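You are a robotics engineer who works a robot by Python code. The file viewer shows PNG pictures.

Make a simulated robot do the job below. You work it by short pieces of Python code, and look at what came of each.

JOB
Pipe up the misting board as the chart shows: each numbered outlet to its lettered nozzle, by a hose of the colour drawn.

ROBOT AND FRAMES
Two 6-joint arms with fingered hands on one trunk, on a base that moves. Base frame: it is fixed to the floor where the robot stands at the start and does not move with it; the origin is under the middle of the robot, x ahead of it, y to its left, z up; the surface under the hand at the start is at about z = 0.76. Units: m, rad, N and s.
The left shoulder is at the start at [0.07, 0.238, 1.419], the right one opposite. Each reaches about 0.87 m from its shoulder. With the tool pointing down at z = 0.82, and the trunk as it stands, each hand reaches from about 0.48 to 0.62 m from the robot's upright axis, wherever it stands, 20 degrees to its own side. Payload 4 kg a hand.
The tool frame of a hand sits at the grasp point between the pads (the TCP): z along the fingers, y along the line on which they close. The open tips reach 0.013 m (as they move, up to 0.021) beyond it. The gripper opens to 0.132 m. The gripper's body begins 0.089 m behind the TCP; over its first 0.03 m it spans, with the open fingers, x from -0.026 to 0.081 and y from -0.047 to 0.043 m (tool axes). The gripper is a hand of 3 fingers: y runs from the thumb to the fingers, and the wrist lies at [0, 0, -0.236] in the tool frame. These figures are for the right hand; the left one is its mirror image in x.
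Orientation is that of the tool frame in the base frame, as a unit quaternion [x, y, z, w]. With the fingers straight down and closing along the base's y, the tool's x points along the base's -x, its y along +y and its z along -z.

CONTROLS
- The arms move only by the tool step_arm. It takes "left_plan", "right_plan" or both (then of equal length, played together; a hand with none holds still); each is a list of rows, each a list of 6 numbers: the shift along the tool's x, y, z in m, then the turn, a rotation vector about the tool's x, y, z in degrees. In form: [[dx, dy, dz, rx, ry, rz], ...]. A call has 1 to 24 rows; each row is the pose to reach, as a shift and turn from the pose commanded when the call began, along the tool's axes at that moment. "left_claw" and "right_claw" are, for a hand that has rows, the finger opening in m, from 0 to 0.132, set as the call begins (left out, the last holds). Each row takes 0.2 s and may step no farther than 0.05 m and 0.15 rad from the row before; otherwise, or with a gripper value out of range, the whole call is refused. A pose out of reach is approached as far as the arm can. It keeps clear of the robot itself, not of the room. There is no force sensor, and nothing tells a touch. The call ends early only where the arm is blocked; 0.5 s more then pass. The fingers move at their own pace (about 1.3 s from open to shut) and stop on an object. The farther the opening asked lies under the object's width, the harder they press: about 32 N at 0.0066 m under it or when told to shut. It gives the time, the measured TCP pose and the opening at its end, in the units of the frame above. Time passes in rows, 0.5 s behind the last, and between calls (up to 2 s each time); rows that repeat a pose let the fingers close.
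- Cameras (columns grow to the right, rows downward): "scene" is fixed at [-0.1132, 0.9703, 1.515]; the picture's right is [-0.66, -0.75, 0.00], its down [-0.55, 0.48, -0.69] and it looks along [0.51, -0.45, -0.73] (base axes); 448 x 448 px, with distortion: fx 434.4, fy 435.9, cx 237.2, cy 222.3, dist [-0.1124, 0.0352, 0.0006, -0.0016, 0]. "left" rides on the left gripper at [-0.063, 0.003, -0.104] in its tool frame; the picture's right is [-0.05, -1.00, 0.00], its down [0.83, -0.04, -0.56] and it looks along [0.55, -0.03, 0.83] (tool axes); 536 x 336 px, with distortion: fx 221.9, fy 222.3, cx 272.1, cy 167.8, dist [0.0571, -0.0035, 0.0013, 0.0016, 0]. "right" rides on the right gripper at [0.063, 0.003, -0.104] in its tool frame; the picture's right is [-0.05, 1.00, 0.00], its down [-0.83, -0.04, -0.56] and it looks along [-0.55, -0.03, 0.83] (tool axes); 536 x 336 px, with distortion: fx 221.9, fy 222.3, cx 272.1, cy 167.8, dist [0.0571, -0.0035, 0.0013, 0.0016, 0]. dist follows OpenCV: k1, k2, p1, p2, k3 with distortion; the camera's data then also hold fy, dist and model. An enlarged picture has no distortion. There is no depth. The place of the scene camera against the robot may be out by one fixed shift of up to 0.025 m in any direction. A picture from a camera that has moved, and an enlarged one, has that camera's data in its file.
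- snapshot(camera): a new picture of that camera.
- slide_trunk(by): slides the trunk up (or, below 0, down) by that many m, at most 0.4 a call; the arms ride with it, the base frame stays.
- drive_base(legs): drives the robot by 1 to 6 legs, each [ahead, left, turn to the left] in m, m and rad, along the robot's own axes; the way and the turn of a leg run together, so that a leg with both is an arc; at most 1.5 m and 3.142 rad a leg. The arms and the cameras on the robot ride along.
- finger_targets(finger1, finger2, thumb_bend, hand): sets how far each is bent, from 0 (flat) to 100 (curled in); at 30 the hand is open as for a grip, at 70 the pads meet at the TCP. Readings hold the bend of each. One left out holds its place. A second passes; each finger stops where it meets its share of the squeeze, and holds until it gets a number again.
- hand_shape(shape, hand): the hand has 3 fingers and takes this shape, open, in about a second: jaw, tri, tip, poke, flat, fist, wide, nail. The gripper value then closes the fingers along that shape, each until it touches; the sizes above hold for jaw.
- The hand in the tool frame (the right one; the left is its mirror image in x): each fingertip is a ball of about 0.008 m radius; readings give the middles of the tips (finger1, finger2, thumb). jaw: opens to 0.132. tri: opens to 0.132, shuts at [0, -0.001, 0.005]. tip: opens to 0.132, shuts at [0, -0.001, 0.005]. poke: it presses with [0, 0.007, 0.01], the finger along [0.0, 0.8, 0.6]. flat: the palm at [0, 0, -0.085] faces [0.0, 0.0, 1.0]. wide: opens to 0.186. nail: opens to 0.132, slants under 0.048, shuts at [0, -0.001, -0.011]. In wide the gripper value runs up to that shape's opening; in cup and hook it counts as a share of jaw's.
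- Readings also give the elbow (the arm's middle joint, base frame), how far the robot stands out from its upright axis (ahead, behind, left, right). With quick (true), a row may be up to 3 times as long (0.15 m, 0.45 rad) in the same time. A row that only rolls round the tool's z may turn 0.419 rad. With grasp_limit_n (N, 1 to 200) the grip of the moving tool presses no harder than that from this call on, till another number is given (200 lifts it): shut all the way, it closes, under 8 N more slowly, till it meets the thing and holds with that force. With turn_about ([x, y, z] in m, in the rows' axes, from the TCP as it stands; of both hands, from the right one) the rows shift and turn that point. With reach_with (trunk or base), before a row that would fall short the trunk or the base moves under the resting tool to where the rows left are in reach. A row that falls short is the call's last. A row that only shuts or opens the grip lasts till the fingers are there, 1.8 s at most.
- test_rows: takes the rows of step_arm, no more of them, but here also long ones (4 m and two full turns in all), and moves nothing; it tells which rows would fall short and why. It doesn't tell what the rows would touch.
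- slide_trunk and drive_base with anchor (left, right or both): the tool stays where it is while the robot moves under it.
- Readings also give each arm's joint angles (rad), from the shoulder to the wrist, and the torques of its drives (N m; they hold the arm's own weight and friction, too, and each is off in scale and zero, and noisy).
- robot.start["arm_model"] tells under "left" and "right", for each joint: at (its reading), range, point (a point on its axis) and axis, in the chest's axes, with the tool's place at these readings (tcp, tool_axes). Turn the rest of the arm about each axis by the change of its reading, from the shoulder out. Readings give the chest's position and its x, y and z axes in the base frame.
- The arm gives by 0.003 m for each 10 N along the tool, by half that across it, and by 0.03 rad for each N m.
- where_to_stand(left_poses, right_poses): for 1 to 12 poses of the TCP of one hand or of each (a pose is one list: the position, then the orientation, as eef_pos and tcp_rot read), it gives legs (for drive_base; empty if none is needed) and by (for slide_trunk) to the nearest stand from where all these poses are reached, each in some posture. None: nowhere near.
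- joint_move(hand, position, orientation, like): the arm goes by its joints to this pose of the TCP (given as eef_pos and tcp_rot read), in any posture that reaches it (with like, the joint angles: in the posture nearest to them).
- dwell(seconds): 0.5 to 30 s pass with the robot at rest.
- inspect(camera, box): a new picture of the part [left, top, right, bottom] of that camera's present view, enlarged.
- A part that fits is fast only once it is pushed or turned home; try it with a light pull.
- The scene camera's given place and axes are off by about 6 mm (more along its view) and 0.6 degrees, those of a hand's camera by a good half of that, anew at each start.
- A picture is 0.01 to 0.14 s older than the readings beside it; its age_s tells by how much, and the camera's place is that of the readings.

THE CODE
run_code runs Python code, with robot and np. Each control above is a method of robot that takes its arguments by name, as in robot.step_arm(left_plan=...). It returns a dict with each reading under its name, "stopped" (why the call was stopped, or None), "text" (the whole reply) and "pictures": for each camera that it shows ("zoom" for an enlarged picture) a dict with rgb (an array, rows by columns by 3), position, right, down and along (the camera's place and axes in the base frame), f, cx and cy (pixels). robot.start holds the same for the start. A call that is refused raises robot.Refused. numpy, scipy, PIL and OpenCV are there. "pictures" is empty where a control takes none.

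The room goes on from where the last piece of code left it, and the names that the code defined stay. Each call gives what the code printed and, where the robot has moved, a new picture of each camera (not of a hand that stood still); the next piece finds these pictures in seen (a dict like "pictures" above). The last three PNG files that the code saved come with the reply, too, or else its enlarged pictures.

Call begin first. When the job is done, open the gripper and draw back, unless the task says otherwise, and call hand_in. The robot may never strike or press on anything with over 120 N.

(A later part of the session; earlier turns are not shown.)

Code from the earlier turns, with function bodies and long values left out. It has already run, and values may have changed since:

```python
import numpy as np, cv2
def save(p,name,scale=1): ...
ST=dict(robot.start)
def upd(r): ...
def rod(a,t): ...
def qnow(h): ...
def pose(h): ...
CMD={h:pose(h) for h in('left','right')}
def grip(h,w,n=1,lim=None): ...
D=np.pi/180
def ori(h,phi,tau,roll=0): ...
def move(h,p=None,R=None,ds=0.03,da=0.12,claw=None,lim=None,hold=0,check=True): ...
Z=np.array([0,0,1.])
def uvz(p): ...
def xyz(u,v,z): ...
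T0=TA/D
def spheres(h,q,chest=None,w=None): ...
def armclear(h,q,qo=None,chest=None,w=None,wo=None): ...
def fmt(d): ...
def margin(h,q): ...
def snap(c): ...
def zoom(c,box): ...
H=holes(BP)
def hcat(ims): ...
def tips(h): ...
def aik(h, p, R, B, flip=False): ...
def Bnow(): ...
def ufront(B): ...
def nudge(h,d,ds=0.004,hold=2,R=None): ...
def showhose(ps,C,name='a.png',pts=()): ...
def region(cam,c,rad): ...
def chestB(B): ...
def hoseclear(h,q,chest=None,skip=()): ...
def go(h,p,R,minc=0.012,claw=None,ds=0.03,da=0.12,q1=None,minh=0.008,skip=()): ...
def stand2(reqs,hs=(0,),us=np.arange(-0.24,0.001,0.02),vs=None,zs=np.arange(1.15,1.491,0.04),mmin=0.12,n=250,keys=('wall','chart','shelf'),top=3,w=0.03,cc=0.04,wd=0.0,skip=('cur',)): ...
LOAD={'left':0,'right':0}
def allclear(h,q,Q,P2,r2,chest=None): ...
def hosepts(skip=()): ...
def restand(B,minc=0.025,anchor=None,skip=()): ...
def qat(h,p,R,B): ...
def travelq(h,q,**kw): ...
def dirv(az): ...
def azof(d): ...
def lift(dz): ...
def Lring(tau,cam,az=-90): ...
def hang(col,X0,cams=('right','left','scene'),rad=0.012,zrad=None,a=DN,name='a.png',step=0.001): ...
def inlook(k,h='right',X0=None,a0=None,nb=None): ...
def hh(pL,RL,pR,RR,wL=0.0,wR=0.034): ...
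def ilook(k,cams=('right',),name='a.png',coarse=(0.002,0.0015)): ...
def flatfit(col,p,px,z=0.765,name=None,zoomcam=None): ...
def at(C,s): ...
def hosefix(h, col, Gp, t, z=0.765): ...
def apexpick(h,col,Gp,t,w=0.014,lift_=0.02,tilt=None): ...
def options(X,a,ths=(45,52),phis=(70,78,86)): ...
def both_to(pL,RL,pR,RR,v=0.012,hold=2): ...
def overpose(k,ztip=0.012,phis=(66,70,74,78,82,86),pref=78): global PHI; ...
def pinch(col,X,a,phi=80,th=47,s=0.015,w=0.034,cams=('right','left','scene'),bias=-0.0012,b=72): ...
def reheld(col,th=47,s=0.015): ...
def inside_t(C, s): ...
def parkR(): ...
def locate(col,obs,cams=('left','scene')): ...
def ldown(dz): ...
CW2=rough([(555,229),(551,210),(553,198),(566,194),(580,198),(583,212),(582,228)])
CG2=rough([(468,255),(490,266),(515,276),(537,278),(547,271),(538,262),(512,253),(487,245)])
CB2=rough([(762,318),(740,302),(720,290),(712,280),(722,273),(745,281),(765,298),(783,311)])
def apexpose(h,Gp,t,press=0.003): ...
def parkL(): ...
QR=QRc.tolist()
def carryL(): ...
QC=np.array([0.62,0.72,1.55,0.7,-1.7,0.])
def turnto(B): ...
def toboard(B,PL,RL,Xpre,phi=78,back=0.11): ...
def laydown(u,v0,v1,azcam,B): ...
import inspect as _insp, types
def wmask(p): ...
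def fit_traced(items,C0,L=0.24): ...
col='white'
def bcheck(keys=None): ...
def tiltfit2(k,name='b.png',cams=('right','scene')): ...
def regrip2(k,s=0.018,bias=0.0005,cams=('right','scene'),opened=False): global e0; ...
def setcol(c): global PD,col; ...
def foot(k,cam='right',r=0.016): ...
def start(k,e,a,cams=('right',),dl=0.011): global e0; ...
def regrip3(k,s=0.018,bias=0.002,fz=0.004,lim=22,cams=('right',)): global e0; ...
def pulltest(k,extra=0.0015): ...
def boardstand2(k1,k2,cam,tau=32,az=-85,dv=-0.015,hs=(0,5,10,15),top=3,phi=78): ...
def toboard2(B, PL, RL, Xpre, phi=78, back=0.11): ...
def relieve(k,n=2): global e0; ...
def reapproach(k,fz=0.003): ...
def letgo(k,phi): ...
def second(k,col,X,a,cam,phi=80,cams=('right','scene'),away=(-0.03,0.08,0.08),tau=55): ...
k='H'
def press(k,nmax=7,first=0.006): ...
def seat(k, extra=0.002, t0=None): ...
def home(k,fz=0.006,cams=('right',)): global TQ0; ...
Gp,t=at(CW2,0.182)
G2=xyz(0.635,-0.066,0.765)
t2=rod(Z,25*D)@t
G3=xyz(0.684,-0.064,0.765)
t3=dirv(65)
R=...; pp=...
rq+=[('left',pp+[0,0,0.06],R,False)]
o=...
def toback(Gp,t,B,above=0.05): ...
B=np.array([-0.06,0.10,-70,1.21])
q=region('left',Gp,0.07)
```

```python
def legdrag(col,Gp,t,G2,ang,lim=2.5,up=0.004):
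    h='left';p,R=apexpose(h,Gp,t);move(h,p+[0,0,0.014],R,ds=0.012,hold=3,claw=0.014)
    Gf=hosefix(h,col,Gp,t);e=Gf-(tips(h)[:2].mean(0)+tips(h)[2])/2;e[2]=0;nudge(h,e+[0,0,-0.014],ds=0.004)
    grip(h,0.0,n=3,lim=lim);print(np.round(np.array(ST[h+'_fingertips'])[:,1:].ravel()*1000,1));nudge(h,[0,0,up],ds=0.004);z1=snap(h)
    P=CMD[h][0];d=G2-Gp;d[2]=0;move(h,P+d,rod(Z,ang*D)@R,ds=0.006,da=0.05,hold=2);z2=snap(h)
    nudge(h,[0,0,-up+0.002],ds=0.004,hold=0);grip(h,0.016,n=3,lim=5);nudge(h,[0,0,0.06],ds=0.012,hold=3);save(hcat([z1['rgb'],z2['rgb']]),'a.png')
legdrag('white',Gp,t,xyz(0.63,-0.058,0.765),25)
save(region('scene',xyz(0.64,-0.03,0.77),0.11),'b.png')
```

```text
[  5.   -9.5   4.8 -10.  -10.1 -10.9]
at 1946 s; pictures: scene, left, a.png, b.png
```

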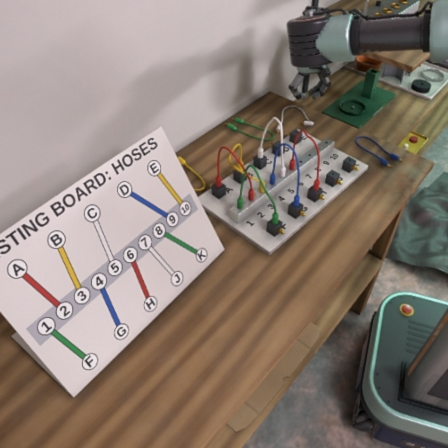

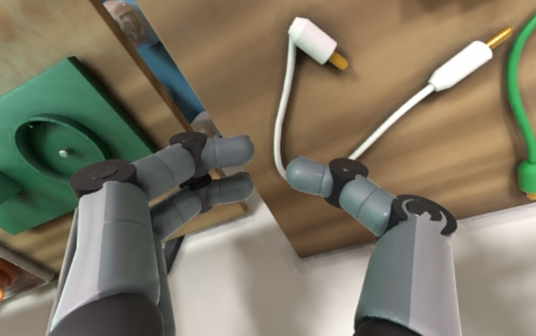

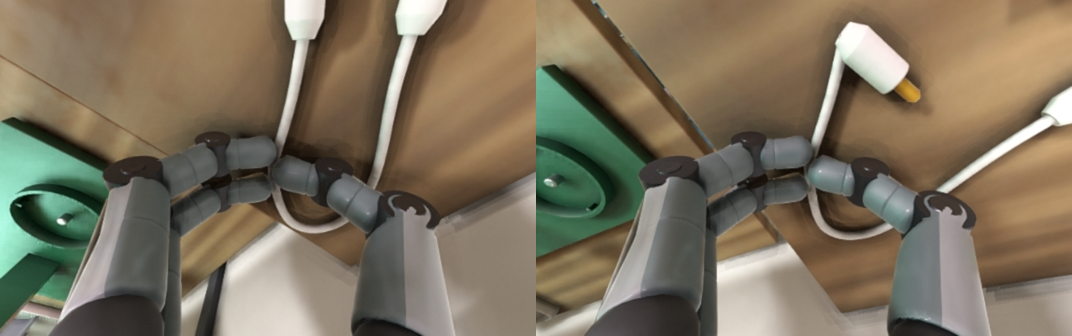

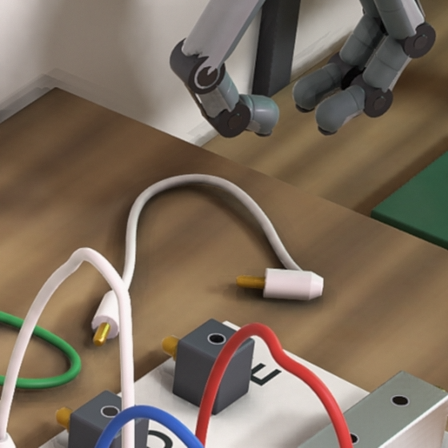

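```python
zs_=region('scene',xyz(0.64,-0.03,0.77),0.11)
C=flatfit('white',zs_,[(120,295),(129,265),(133,220),(150,190),(195,178),(235,190),(262,225),(290,262),(322,284)],name='b.png')
print(np.round([uvz(c)[:2] for c in C[::2]],3).tolist())
L_=np.linalg.norm(np.diff(C,axis=0),axis=1).sum()
for s_ in(0.105,0.11,L_-0.11,L_-0.105):
    Gp,t=inside_t(C,s_);pp,R=apexpose('left',Gp,t);q=qat('left',pp,R,Bnow());print(round(s_,3),np.round(uvz(Gp),3),round(azof(t)),round(margin('left',q),2),fmt(armclear('left',q)),round(hoseclear('left',q),3))
```

```text
length 0.244 ends [0.652 0.044] [ 0.581 -0.028]
[[0.652, 0.044], [0.661, 0.026], [0.671, 0.009], [0.682, -0.008], [0.691, -0.026], [0.696, -0.045], [0.689, -0.065], [0.669, -0.073], [0.65, -0.067], [0.633, -0.056], [0.617, -0.043], [0.6, -0.033], [0.581, -0.028]]
0.105 [ 0.695 -0.05   0.765] 81 0.47 {'table': -0.008, 'board': 0.063, 'wall': 0.048, 'shelf': 0.054, 'chart': 0.312, 'other': 0.507} 0.068
0.11 [ 0.694 -0.055  0.765] 71 0.31 {'table': -0.008, 'board': 0.062, 'wall': 0.049, 'shelf': 0.049, 'chart': 0.316, 'other': 0.506} 0.069
0.134 [ 0.678 -0.072  0.765] 20 0.24 {'table': -0.008, 'board': 0.064, 'wall': 0.049, 'shelf': 0.032, 'chart': 0.318, 'other': 0.503} 0.066
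0.139 [ 0.673 -0.072  0.765] 7 0.45 {'table': -0.008, 'board': 0.062, 'wall': 0.05, 'shelf': 0.031, 'chart': 0.315, 'other': 0.503} 0.063
at 1946 s; pictures: b.png
```

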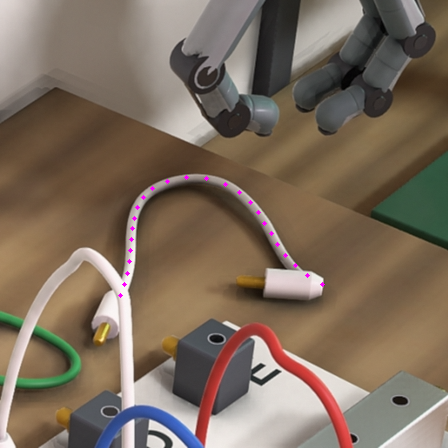

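```python
Gp,t=inside_t(C,0.107);pp,R=apexpose('left',Gp,t);print(np.round(qnow('left'),2),np.round(qat('left',pp,R,Bnow()),2))
grip('left',0.014,n=1,lim=5);go('left',pp+[0,0,0.05],R,minc=0.002,minh=0.002);move('left',hold=3)
q=region('left',Gp,0.05);showhose([q],C,'b.png',pts=[Gp])
apexpick('left','white',Gp,t,w=0.016,lift_=0.03)
```

```text
[-0.21  1.32  1.52  1.33 -1.35 -0.89] [ 0.19  0.98  1.04  0.96 -1.46 -2.61]
fix [-1.1  0.1  0. ] err [ 1.8 -0.3  1. ] [0.7685 0.7685 0.7697]
[  7.4 -10.4   7.2  -9.7  -9.8 -10.7]
at 1957 s; pictures: scene, left, b.png, a.png
```

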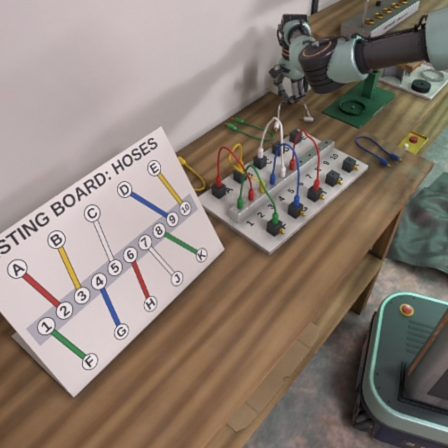

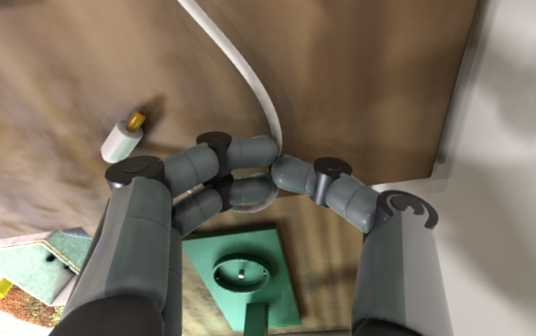

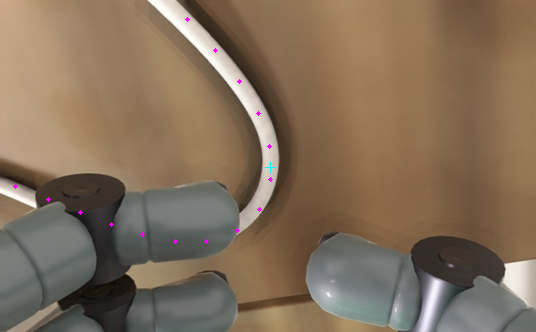

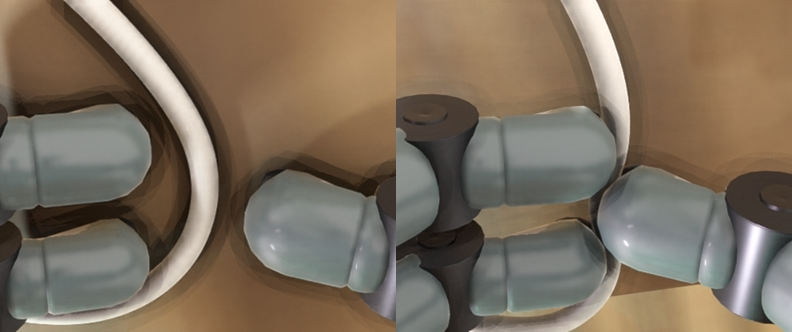

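```python
print(np.round(np.array(ST['left_fingertips'])[:,1:].ravel()*1000,1))
lift(0.04);robot.dwell(seconds=1.0);r=grip('left',0.0,n=1,lim=5);print(np.round(np.array(ST['left_fingertips'])[:,1:].ravel()*1000,1))
save(hcat([region('scene',pose('left')[0],0.06)['rgb'],zoom('left',[220,120,330,200])['rgb']]),'a.png')
```

```text
[  5.3  -9.8   5.  -10.3  -9.8 -10.7]
[  5.3  -9.8   5.  -10.3  -9.8 -10.7]
at 1960 s; pictures: scene, right, left, a.png
```

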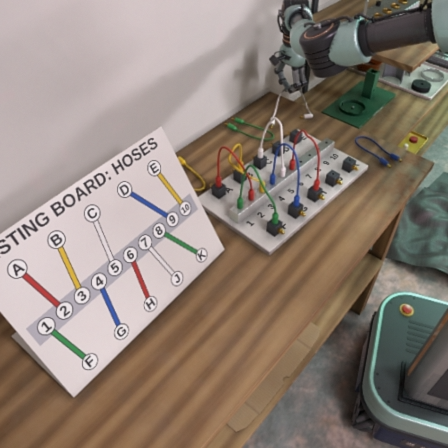

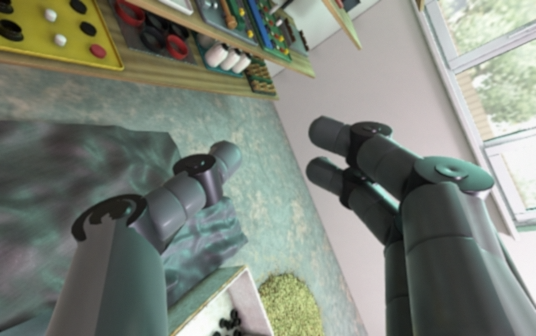

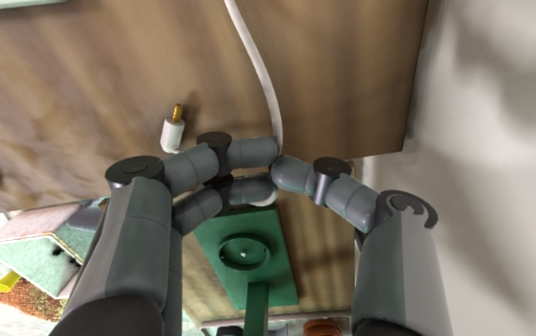

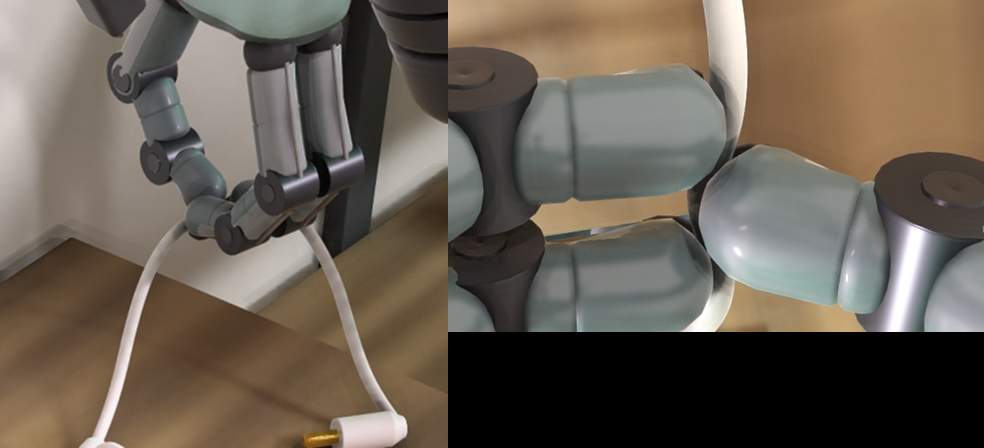

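```python
lift(0.09);z1=zoom('left',[220,120,330,200]);robot.dwell(seconds=4.0);r=grip('left',0.0,n=1,lim=5);print(np.round(np.array(ST['left_fingertips'])[:,1:].ravel()*1000,1))
save(hcat([region('scene',pose('left')[0]-[0,0,0.06],0.11)['rgb'],z1['rgb'][:,100:-100],zoom('left',[220,120,330,200])['rgb'][:,100:-100]]),'a.png')
```

```text
[  5.3  -9.8   5.  -10.3  -9.8 -10.7]
at 1966 s; pictures: scene, right, left, a.png
```

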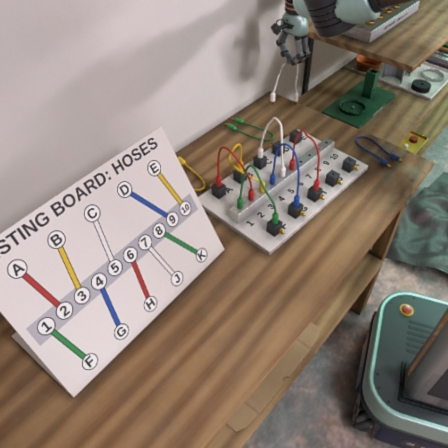

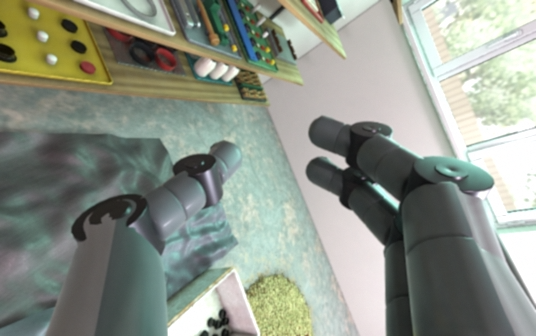

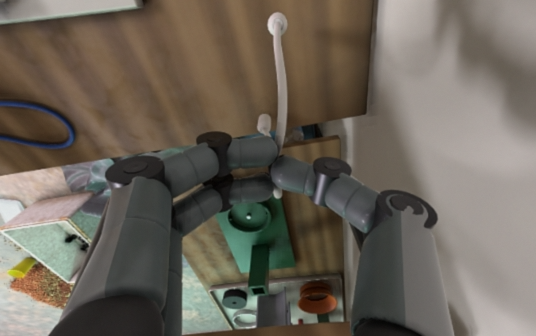

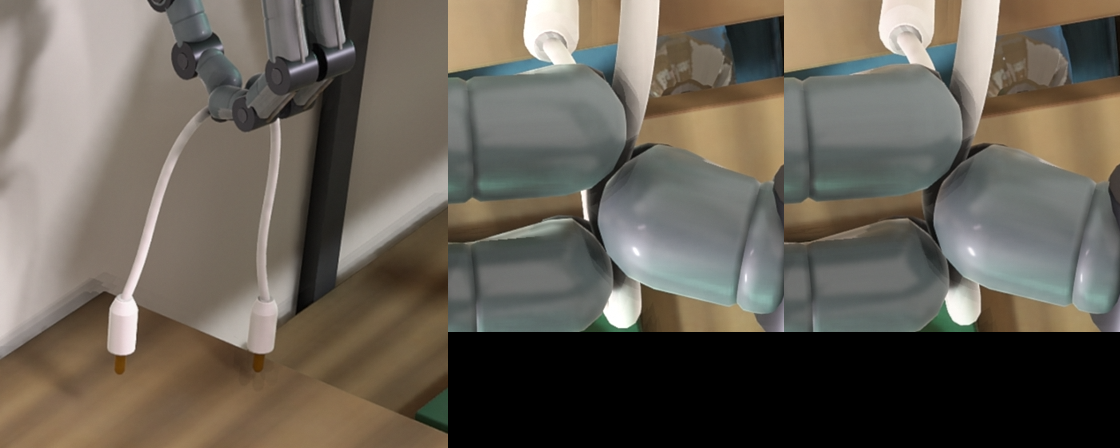

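```python
lift(0.12);LOAD['left']=0.18;cam=-1
Bb=boardstand2('7','J',cam,34)
Pm=xyz(0.48,0.08,1.13);Rm_=ori('left',T0+185,0)
B0=Bnow();B1=np.array([-0.17,0.2,-35,B0[3]]);B2=np.r_[Bb[:3],B0[3]]
for a_,b_ in((B0,B1),(B1,B2)):
    for tt in np.linspace(0,1,5):
        q,mm=aik('left',Pm,Rm_,a_+(b_-a_)*tt)[:2];print(np.round(q[0],2),np.round(mm,2))
```

```text
[-0.22  0.1  10.    1.19] 0.21 {'wall': 0.276, 'chart': 0.233, 'shelf': 0.07, 'hose': 0.006, 'arm': 0.073}
[-0.22  0.11 10.    1.19] 0.2 {'wall': 0.276, 'chart': 0.233, 'shelf': 0.07, 'hose': 0.006, 'arm': 0.074}
[-0.22  0.09 10.    1.19] 0.19 {'wall': 0.276, 'chart': 0.233, 'shelf': 0.07, 'hose': 0.006, 'arm': 0.072}
[-0.61  1.57  2.32  1.13 -1.14  0.58] [-9.]
[-0.37  1.57  2.16  1.36 -1.27  0.2 ] [-9.]
[ 0.12  0.96  1.94  1.03 -1.89 -0.25] [0.11]
[ 0.49  0.4   1.67  0.42 -2.15 -0.68] [-0.15]
[ 0.74  0.09  1.31  0.07 -2.05 -0.9 ] [-0.05]
[ 0.74  0.09  1.31  0.07 -2.05 -0.9 ] [-0.05]
[ 0.9  -0.11  1.02 -0.08 -1.92 -1.01] [0.08]
[ 1.17 -0.26  0.48 -0.1  -1.66 -1.03] [0.05]
[ 1.31 -0.44  0.19 -0.11 -1.53 -1.03] [-9.]
[ 1.3  -0.64  0.19 -0.16 -1.54 -1.03] [-9.]
at 1969 s; pictures: scene, right, left
```

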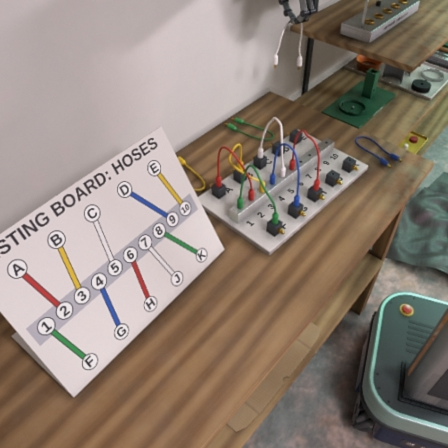

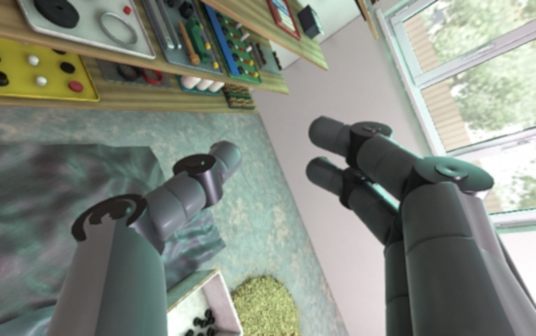

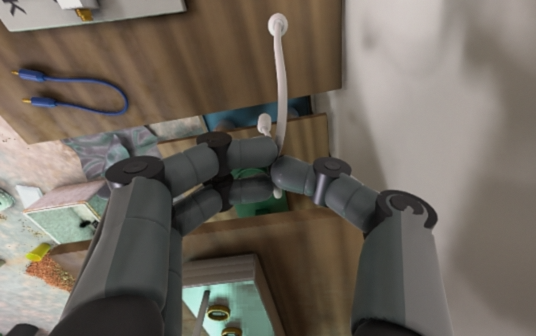

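```python
def handat(q,B):
    P,r=spheres('left',q,chestB(np.array(B,float)));return uvz(P[2])
def clr(q,B):
    return min(allclear('left',q,hosepts(()),np.full((1,3),9.),np.zeros(1),chestB(np.array(B,float))).items(),key=lambda x:x[1])
m=uvz((H['7']+H['J'])/2);PL=xyz(m[0]-0.005,m[1]-0.03,1.0);RL=Lring(34,cam,-85);Bb=np.array([-0.22,0.11,10,1.19]);qL=qat('left',PL,RL,Bb)
q0=qnow('left');qc=QC.copy();qc[5]=-1.4;print(np.round(q0,2),np.round(qL,2))
for Bt in([-0.06,0.1,-70,1.48],[-0.11,0.14,-55,1.48],[-0.15,0.18,-42,1.48],[-0.19,0.18,-25,1.48],[-0.21,0.18,-10,1.48],[-0.22,0.14,10,1.48]):
    print(Bt,[(np.round(handat(q,Bt),2).tolist(),clr(q,Bt)[0],round(clr(q,Bt)[1],2)) for q in(q0,qc,(qc+qL)/2,qL)])
```

```text
[ 0.11  1.08  1.17  1.07 -1.48 -2.52] [ 1.2  -0.29  0.72  0.49 -1.79 -1.24]
[-0.06, 0.1, -70, 1.48] [([0.7, -0.06, 1.05], 'shelf', 0.05), ([0.6, -0.31, 1.25], 'shelf', -0.07), ([0.41, -0.47, 1.22], 'shelf', -0.07), ([0.11, -0.53, 1.28], 'shelf', 0.12)]
[-0.11, 0.14, -55, 1.48] [([0.66, 0.19, 1.05], 'load', 0.08), ([0.64, -0.09, 1.25], 'shelf', 0.04), ([0.49, -0.29, 1.22], 'shelf', -0.07), ([0.21, -0.43, 1.28], 'shelf', 0.03)]
[-0.15, 0.18, -42, 1.48] [([0.59, 0.4, 1.05], 'load', -0.02), ([0.63, 0.13, 1.25], 'load', 0.14), ([0.53, -0.1, 1.22], 'shelf', 0.03), ([0.29, -0.3, 1.28], 'shelf', -0.03)]
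[-0.19, 0.18, -25, 1.48] [([0.46, 0.61, 1.05], 'load', 0.01), ([0.57, 0.36, 1.25], 'load', 0.14), ([0.55, 0.11, 1.22], 'load', 0.16), ([0.38, -0.15, 1.28], 'load', 0.01)]
[-0.21, 0.18, -10, 1.48] [([0.3, 0.76, 1.05], 'load', 0.11), ([0.48, 0.55, 1.25], 'load', 0.12), ([0.52, 0.3, 1.22], 'load', 0.12), ([0.42, 0.01, 1.28], 'load', 0.14)]
[-0.22, 0.14, 10, 1.48] [([0.07, 0.86, 1.05], 'load', 0.18), ([0.3, 0.72, 1.25], 'load', 0.27), ([0.42, 0.51, 1.22], 'load', 0.13), ([0.43, 0.19, 1.28], 'load', 0.18)]
at 1969 s; pictures: none, as the robot has not moved
```

```python
def fromback(qL,B):
    qc=QC.copy();qc[5]=np.clip((qnow('left')[5]+qL[5])/2,-2.2,2.2)
    restand([-0.115,0.145,-53,1.48],minc=0.015);travelq('left',qc,ds=0.03,da=0.12)
    restand([-0.19,0.19,-25,1.48],minc=0.015);travelq('left',(qc+qL)/2,ds=0.03,da=0.12)
    restand([-0.215,0.19,-8,1.48],minc=0.015);travelq('left',qL,ds=0.03,da=0.12)
    restand([B[0],max(B[1],0.17),B[2],1.48],minc=0.015)
fromback(qL,Bb)
toboard2(Bb,PL,RL,xyz(0.48,0.185,0.865))
```

```text
trunk [-0.0716, 0.0872, 1.479] None
base [ -0.1134   0.143  -53.048 ] None
base [ -0.1922   0.1912 -24.7439] None
base [-0.2136  0.1894 -8.1281] None
base [-0.2209  0.1714  9.8055] None
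base [-0.2201  0.1083 10.0346] None
trunk [-0.2291, 0.0775, 1.1889] None
[0.4339 0.1582 0.9997] [0.4605 0.0774 0.8845]
at 2008 s; pictures: scene, right, left, a.png
```

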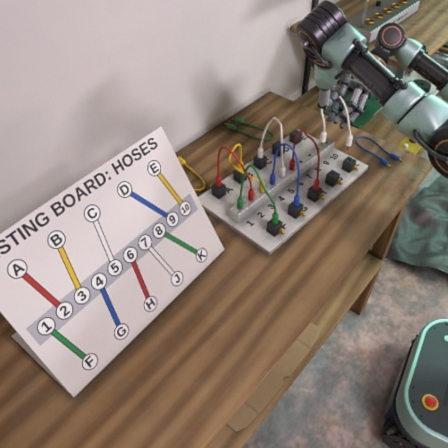

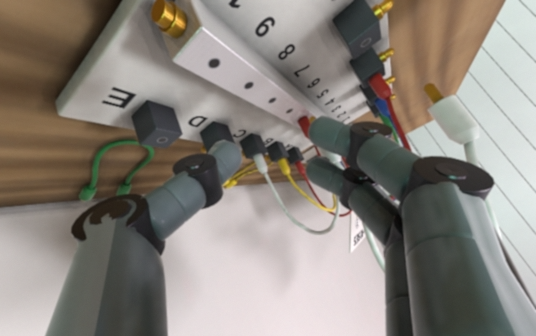

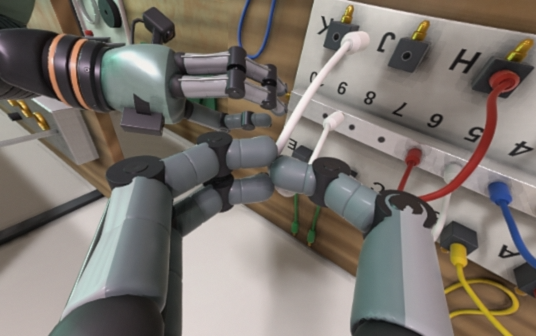

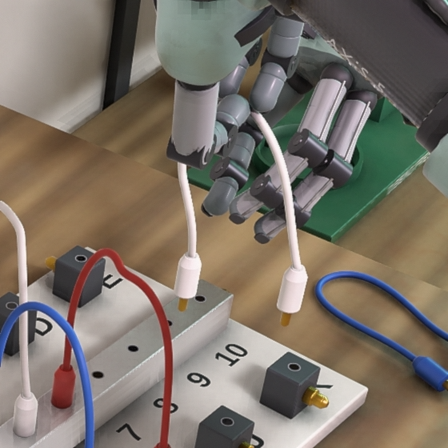

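```python
X2_,a2_=locate('white',[('left',(354,42)),('scene',(350,140))],cams=('right','left','scene'));options(X2_,a2_)
X,a=locate('white',[('left',(334,120)),('scene',(324,137))]);options(X,a)
X,a=hang('white',X,cams=('left','scene'),rad=0.004,a=a,name='a.png')
```

```text
plug [0.381  0.1548 0.8857] [ 0.007 -0.007 -1.   ] 0.82 ([(39, 57), (30, 30), (51, 57)], [[-0.3, -0.7], [-0.6, 0.0]])
rel L [-0.053 -0.003 -0.114]
45 {70: (0.055, 0.3), 78: (0.049, 0.26), 86: (0.043, 0.21)}
52 {70: (0.062, 0.4), 78: (0.06, 0.36), 86: (0.058, 0.3)}
plug [0.4528 0.1494 0.8587] [ 0.008 -0.007 -1.   ] 0.81 ([(22, 31), (51, 57)], [[-0.8, -0.6]])
rel L [ 0.019 -0.009 -0.141]
45 {70: (0.027, 0.47), 78: (0.029, 0.43), 86: (0.032, 0.38)}
52 {70: (0.037, 0.56), 78: (0.038, 0.5), 86: (0.04, 0.44)}
plug [0.4527 0.1495 0.8588] [ 0.005 -0.004 -1.   ] 0.79 ([(24, 31), (52, 57)], [[-0.8, -0.6]])
at 2008 s; pictures: a.png
```

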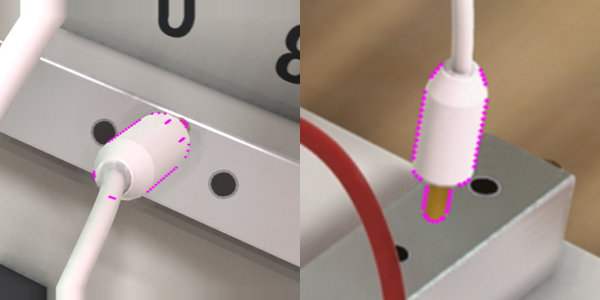

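```python
k='7'
X,a=pinch(col,X,a,phi=80,b=67,bias=0.0005)
X,a=reheld(col)
pR,RR=overpose(k)
for v_ in(0.17,0.18,0.19):
    PLn=xyz(0.446,v_,0.968);print(v_,round(hh(PLn,CMD['left'][1],pR,RR,wR=0.02),3),round(hoseclear('left',qat('left',PLn-[0,0,0.026],CMD['left'][1],Bnow())),3))
```

```text
plug [0.4523 0.1503 0.8606] [ 0.003 -0.001 -1.   ] 0.7 ([(48, 52), (14, 22), (52, 57)], [[-0.4, -1.1], [-0.6, -0.0]])
plug [0.4538 0.1519 0.861 ] [-0.003 -0.002 -1.   ] 0.98 ([(56, 57)], [])
fwd/along/side [ 2.3 -1.4  0.9] by first fit [ 0.5 -0.9 -0.3]
plug [0.456 0.15  0.86 ] [-0.007 -0.013 -1.   ] 1.0 ([(39, 42)], [])
held [ 2.8 -0.9  0.8] angle 47 [  8.7  24.4 -16.5]
plug [0.4559 0.15   0.86  ] [-0.006 -0.011 -1.   ] 0.98 ([(40, 42)], [])
held [ 2.7 -1.   0.8] angle 47 [  8.7  24.4 -16.5]
phi 78 margin 0.32
0.17 0.008 0.007
0.18 0.013 0.001
0.19 0.02 -0.0
at 2013 s; pictures: scene, right, b.png
```

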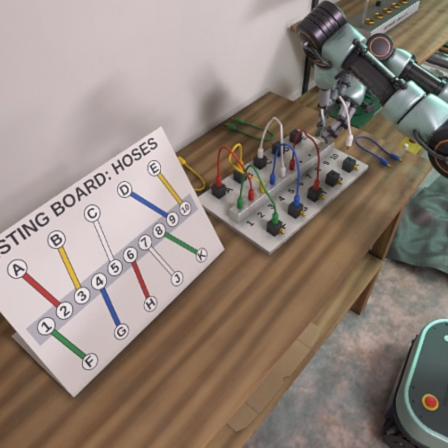

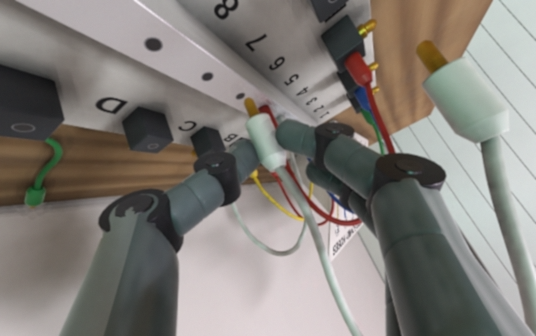

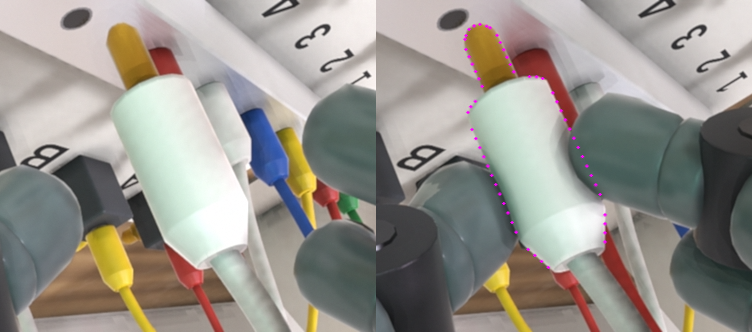

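```python
both_to(xyz(0.449,0.179,0.968),CMD['left'][1],pR,RR)
X,a=reheld(col);e,a=ilook(k,('right','scene'))
```

```text
pair 0.013 plug [0.4794 0.1972 0.8319] [ 0.053 -0.004 -0.999] 0.78 ([(41, 43)], [])
held [1.5 1.3 0.4] angle 47 [ 11.6  24.4 -12.7]
tip-hole mm [-1.52  0.75 12.18] axis [ 0.05  -0.019 -0.999] [(35, 41), (19, 29)] [[0.65, 1.1, 1.0], [1.2, 0.1, 1.0]]
at 2016 s; pictures: scene, right, left, a.png
```

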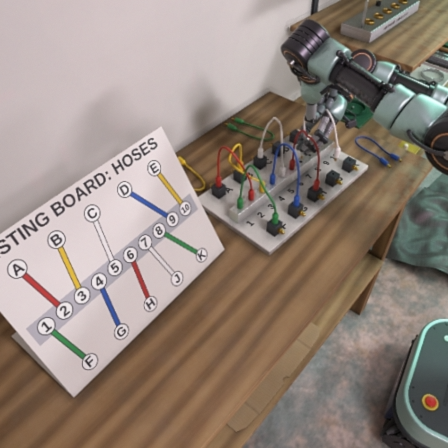

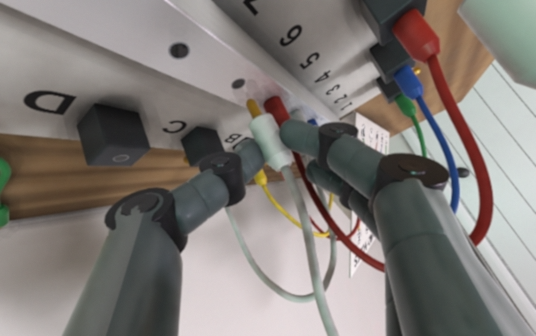

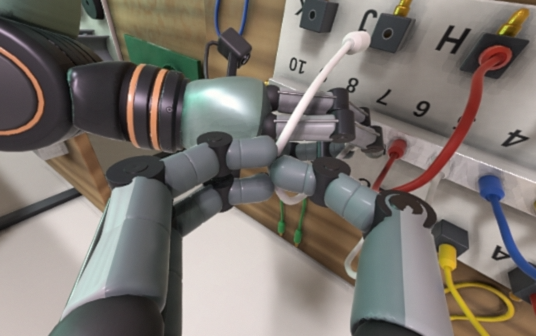

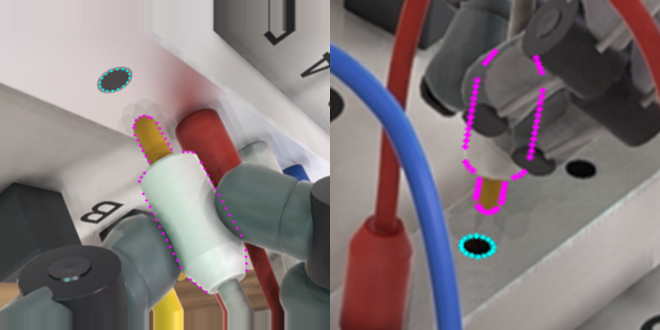

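```python
nudge('left',xyz(0.004,0,-0.009),ds=0.006,hold=2);e,a=ilook(k,('right','scene'))
ok=start(k,e,a,cams=('right','scene'),dl=0.009);print(ok,np.round(uvz(CMD['left'][0]),3),hh(*CMD['left'],*CMD['right'],wR=0.032))
```

```text
tip-hole mm [-1.75  0.49 11.99] axis [ 0.042 -0.02  -0.999] [(39, 41), (19, 30)] [[0.65, 1.1, 1.0], [1.2, 0.0, 1.0]]
tip-hole mm [ 0.2  -0.23  4.32] axis [-0.002 -0.002 -1.   ] [(43, 43), (14, 28)] [[0.68, 0.4, 1.0], [1.05, 0.2, 1.0]]
face 9.5 off 0.3 axis [-0.07 -0.15] [(21, 22)] 8 slip -1.6 err [ 0.6  0.3 -0.4] tq [16.9  1.   1.1  4.2]
face 7.2 off 0.4 axis [0.04 0.09] [(21, 22)] 8 slip -1.0 err [1.4 0.5 0.5] tq [16.2  1.   1.3  3.4]
True [0.453 0.179 0.943] 0.012492257687715258
at 2023 s; pictures: scene, right, left, b.png, a.png
```

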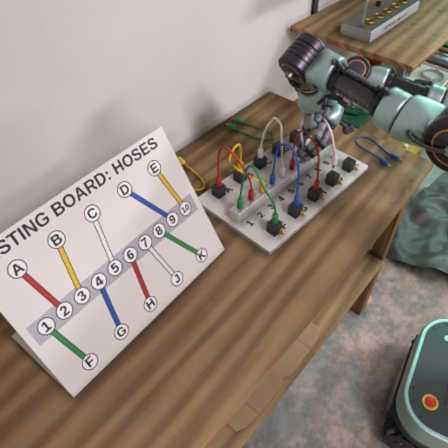

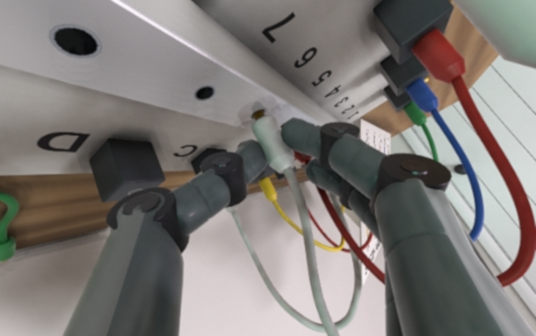

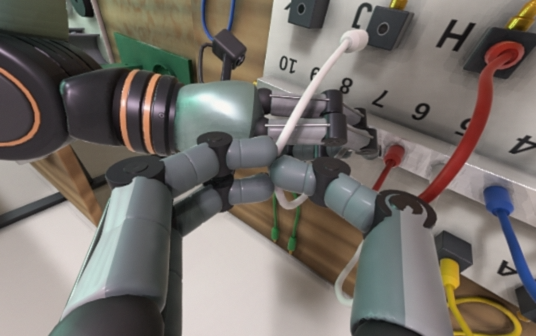

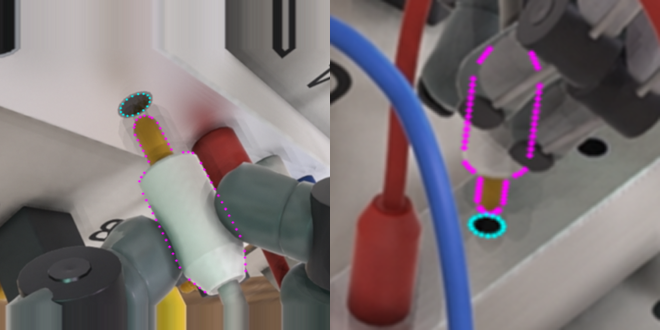

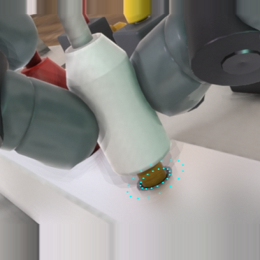

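```python
nudge('right',[0,0,-0.003],ds=0.002,hold=2);inlook(k);ldown(0.003)
fz=home(k,0.0055);print(fz)
```

```text
face 1.7 off 0.6 axis [-0.18 -0.16] [(25, 25)] 8 slip -5.0 err [ 0.2  1.4 -1.2] tq [18.6  2.   1.   4.6]
face [0.7 0.8 4.9] [-0.04 -0.   -1.  ] [(35, 38)] 0.9
offs [3.5 0.6 0.6]
face [-0.6 -0.6  4.4] [-0.05 -0.04 -1.  ] [(36, 38)] 1.1
offs [ 0.4 -1.3 -0.6]
face [1.5 1.4 3.6] [-0.04 -0.   -1.  ] [(36, 38)] 2.0
offs [4.6 1.2 1.1]
face [-0.3  0.6  4.6] [-0.04 -0.01 -1.  ] [(36, 37)] 0.7
offs [ 1.7 -0.6 -0.6]
tips [12.6 -1.7 -8.7] e0 [-0.5  0.2 -2.6]
8: face 6.2 off 0.6 axis [ 0.03 -0.02] [(19, 20)] 8 slip -1.2 err [0.5 0.9 4.7] tq [15.2  0.3  1.5  1.8]
11: face 6.1 off 0.6 axis [ 0.04 -0.02] [(19, 20)] 8 slip -1.6 err [0.5 0.8 7.2] tq [13.1  0.7  1.3  0.7]
14: face 6.0 off 0.9 axis [ 0.03 -0.01] [(17, 19)] 8 slip -4.1 err [ 1.3 -0.3  8.9] tq [10.6  1.   1.2 -0.4]
17: face 1.5 off 1.1 axis [ 0.02 -0.01] [(22, 24)] 8 slip -3.0 err [1.1 0.6 9.5] tq [ 8.5  1.2  0.8 -0.9]
20: face -0.3 off 0.2 axis [ 0.04 -0.01] [(22, 24)] 8 slip -0.8 err [2.2 1.6 9.6] tq [10.   0.2  1.1 -0.3]
-0.00034242611123680433
at 2040 s; pictures: scene, right, b.png, a.png
```

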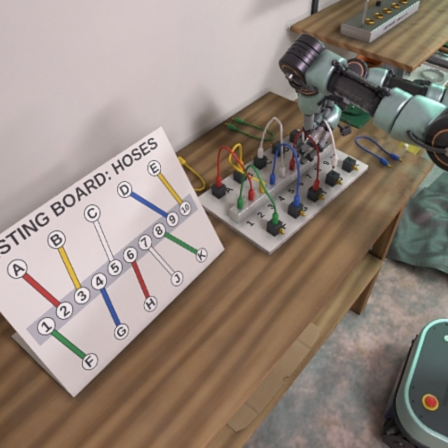

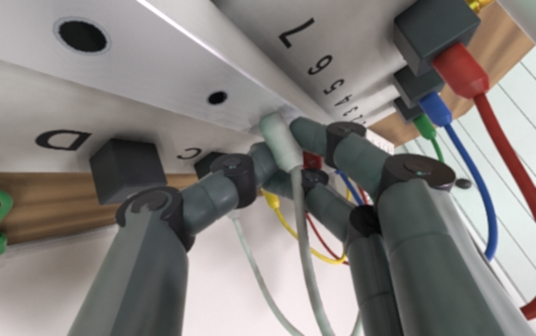

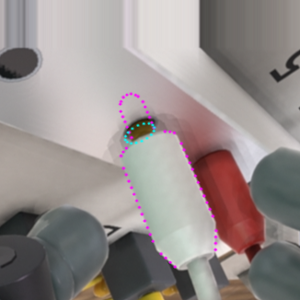

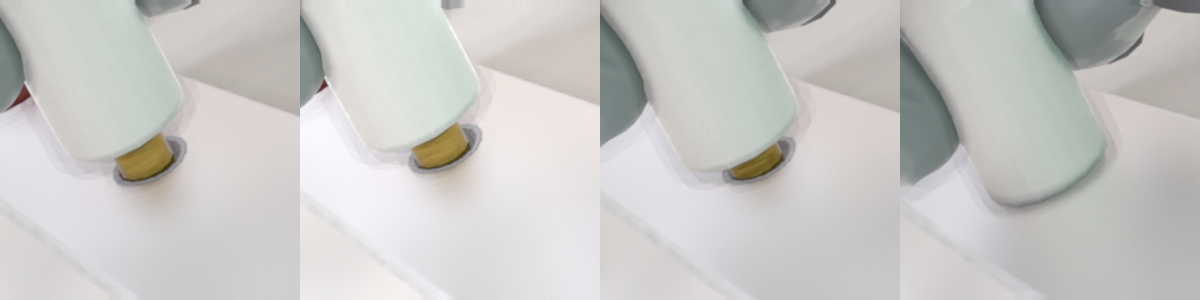

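```python
fs=seat(k,extra=0.001)
if len(fs)==3 and fs[2]<0.001:letgo(k,PHI)
```

```text
pressed face -0.4 off 0.3 axis [ 0.04 -0.02] [(19, 22)] 8 slip -1.0 err [ 2.2  1.7 10.5] tq [ 9.9  0.8  1.  -0.8]
pull 20.7 face 0.0 off 0.6 axis [ 0.04 -0.02] [(18, 19)] 8 slip -3.7 err [ 1.1 -0.2 -2.7] tq [19.4 -0.6  1.2  5. ]
again face 0.4 off 0.7 axis [ 0.03 -0.02] [(13, 18)] 8 slip -4.6 err [1.9 0.9 7.8] tq [10.9  0.3  1.  -0.6]
free face 0.4 off 0.2 axis [ 0.03 -0.01] [(36, 38)] 8 slip 15.8 err [-0.7  0.8 -0.8] tq [18.6  1.4  1.   4.1]
at 2053 s; pictures: scene, right, b.png, a.png
```

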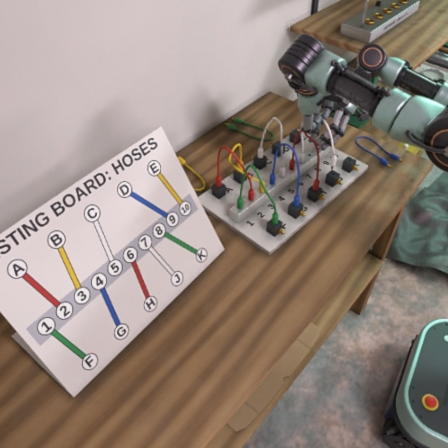

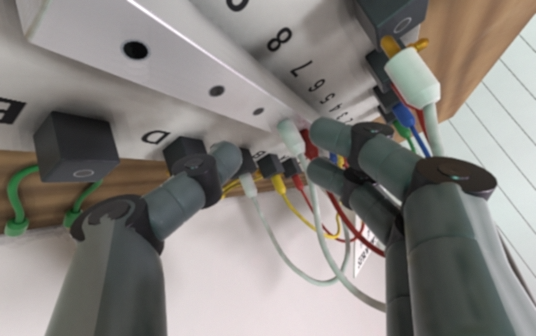

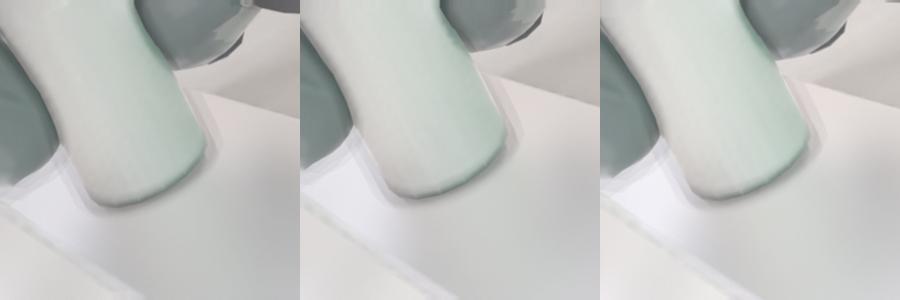

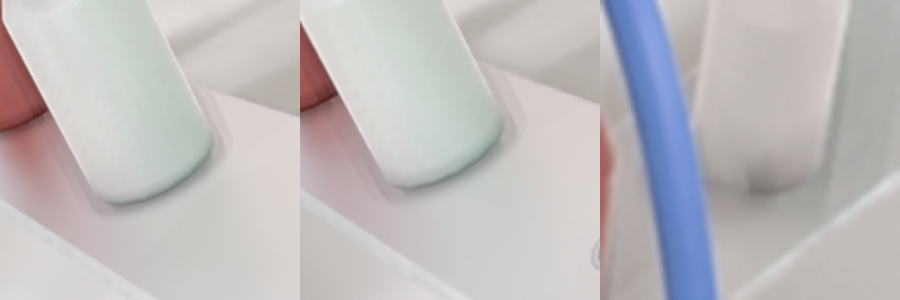

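```python
nudge('right',-0.04*dirv(PHI)+xyz(-0.015,0,0.005),ds=0.02,hold=3)
X,a=hang('white',CMD['left'][0]+xyz(-0.053,-0.003,-0.114),cams=('right','left','scene'),rad=0.008,name='a.png');options(X,a)
```

```text
plug [0.4034 0.1741 0.8254] [-0.004 -0.002 -1.   ] 0.53 ([(37, 48), (4, 8), (42, 57)], [[-0.6, 0.2], [0.6, 0.5]])
rel L [-0.051 -0.004 -0.113]
45 {70: (0.053, 0.25), 78: (0.048, 0.42), 86: (0.043, 0.38)}
52 {70: (0.059, 0.33), 78: (0.057, 0.51), 86: (0.055, 0.44)}
at 2054 s; pictures: scene, right, a.png
```

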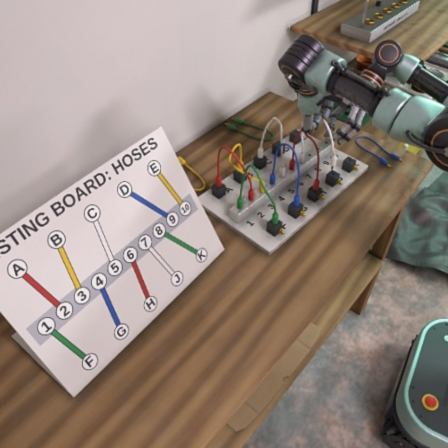

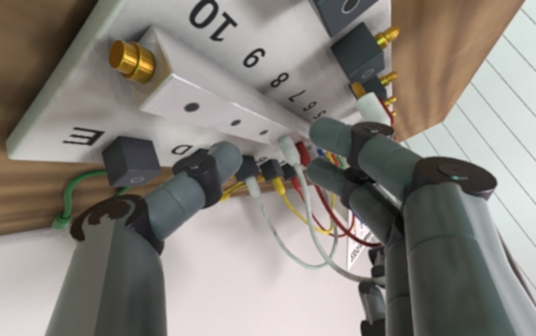

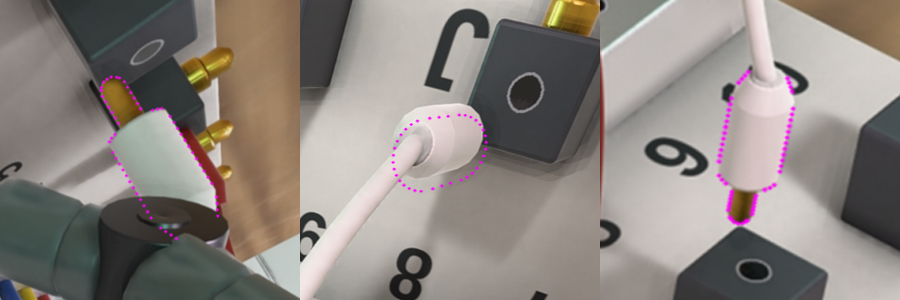

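```python
k='J';e,a=second(k,col,X,a,cam,away=(-0.02,0.09,0.09))
```

```text
plug [0.4024 0.1745 0.8244] [ 0.003 -0.003 -1.   ] 0.88 ([(45, 55), (50, 55)], [[-0.3, -0.9]])
plug [0.4038 0.1748 0.8243] [-0.018 -0.03  -0.999] 0.92 ([(50, 53)], [])
fwd/along/side [-0.7  0.3  1.4] by first fit [-1.7  0.2 -0.1]
plug [0.4034 0.1763 0.8238] [-0.018 -0.033 -0.999] 0.82 ([(50, 53)], [])
fwd/along/side [ 3.5 -0.1  1.2] by first fit [ 1.1 -0.6  0.2]
plug [0.4038 0.1726 0.8236] [-0.016 -0.005 -1.   ] 1.05 ([(45, 48)], [])
held [-3.  -1.1 -1. ] angle 47 [  9.5  25.5 -16.1]
plug [0.4046 0.173  0.8235] [ 0.002 -0.025 -1.   ] 0.9 ([(40, 42)], [])
held [-1.9  0.2 -0.2] angle 48 [  8.5  25.5 -14.3]
phi 78 margin 0.28
plug [0.3945 0.1822 0.833 ] [ 0.028  0.032 -0.999] 0.82 ([(41, 44)], [])
held [-1.3  1.   0.9] angle 46 [  8.5  25.5 -14.3]
tip-hole mm [ 1.74  0.68 13.29] axis [ 0.025  0.028 -0.999] [(40, 42)] [[0.38, 1.6, 1.0]]
at 2069 s; pictures: scene, right, left, b.png, a.png
```

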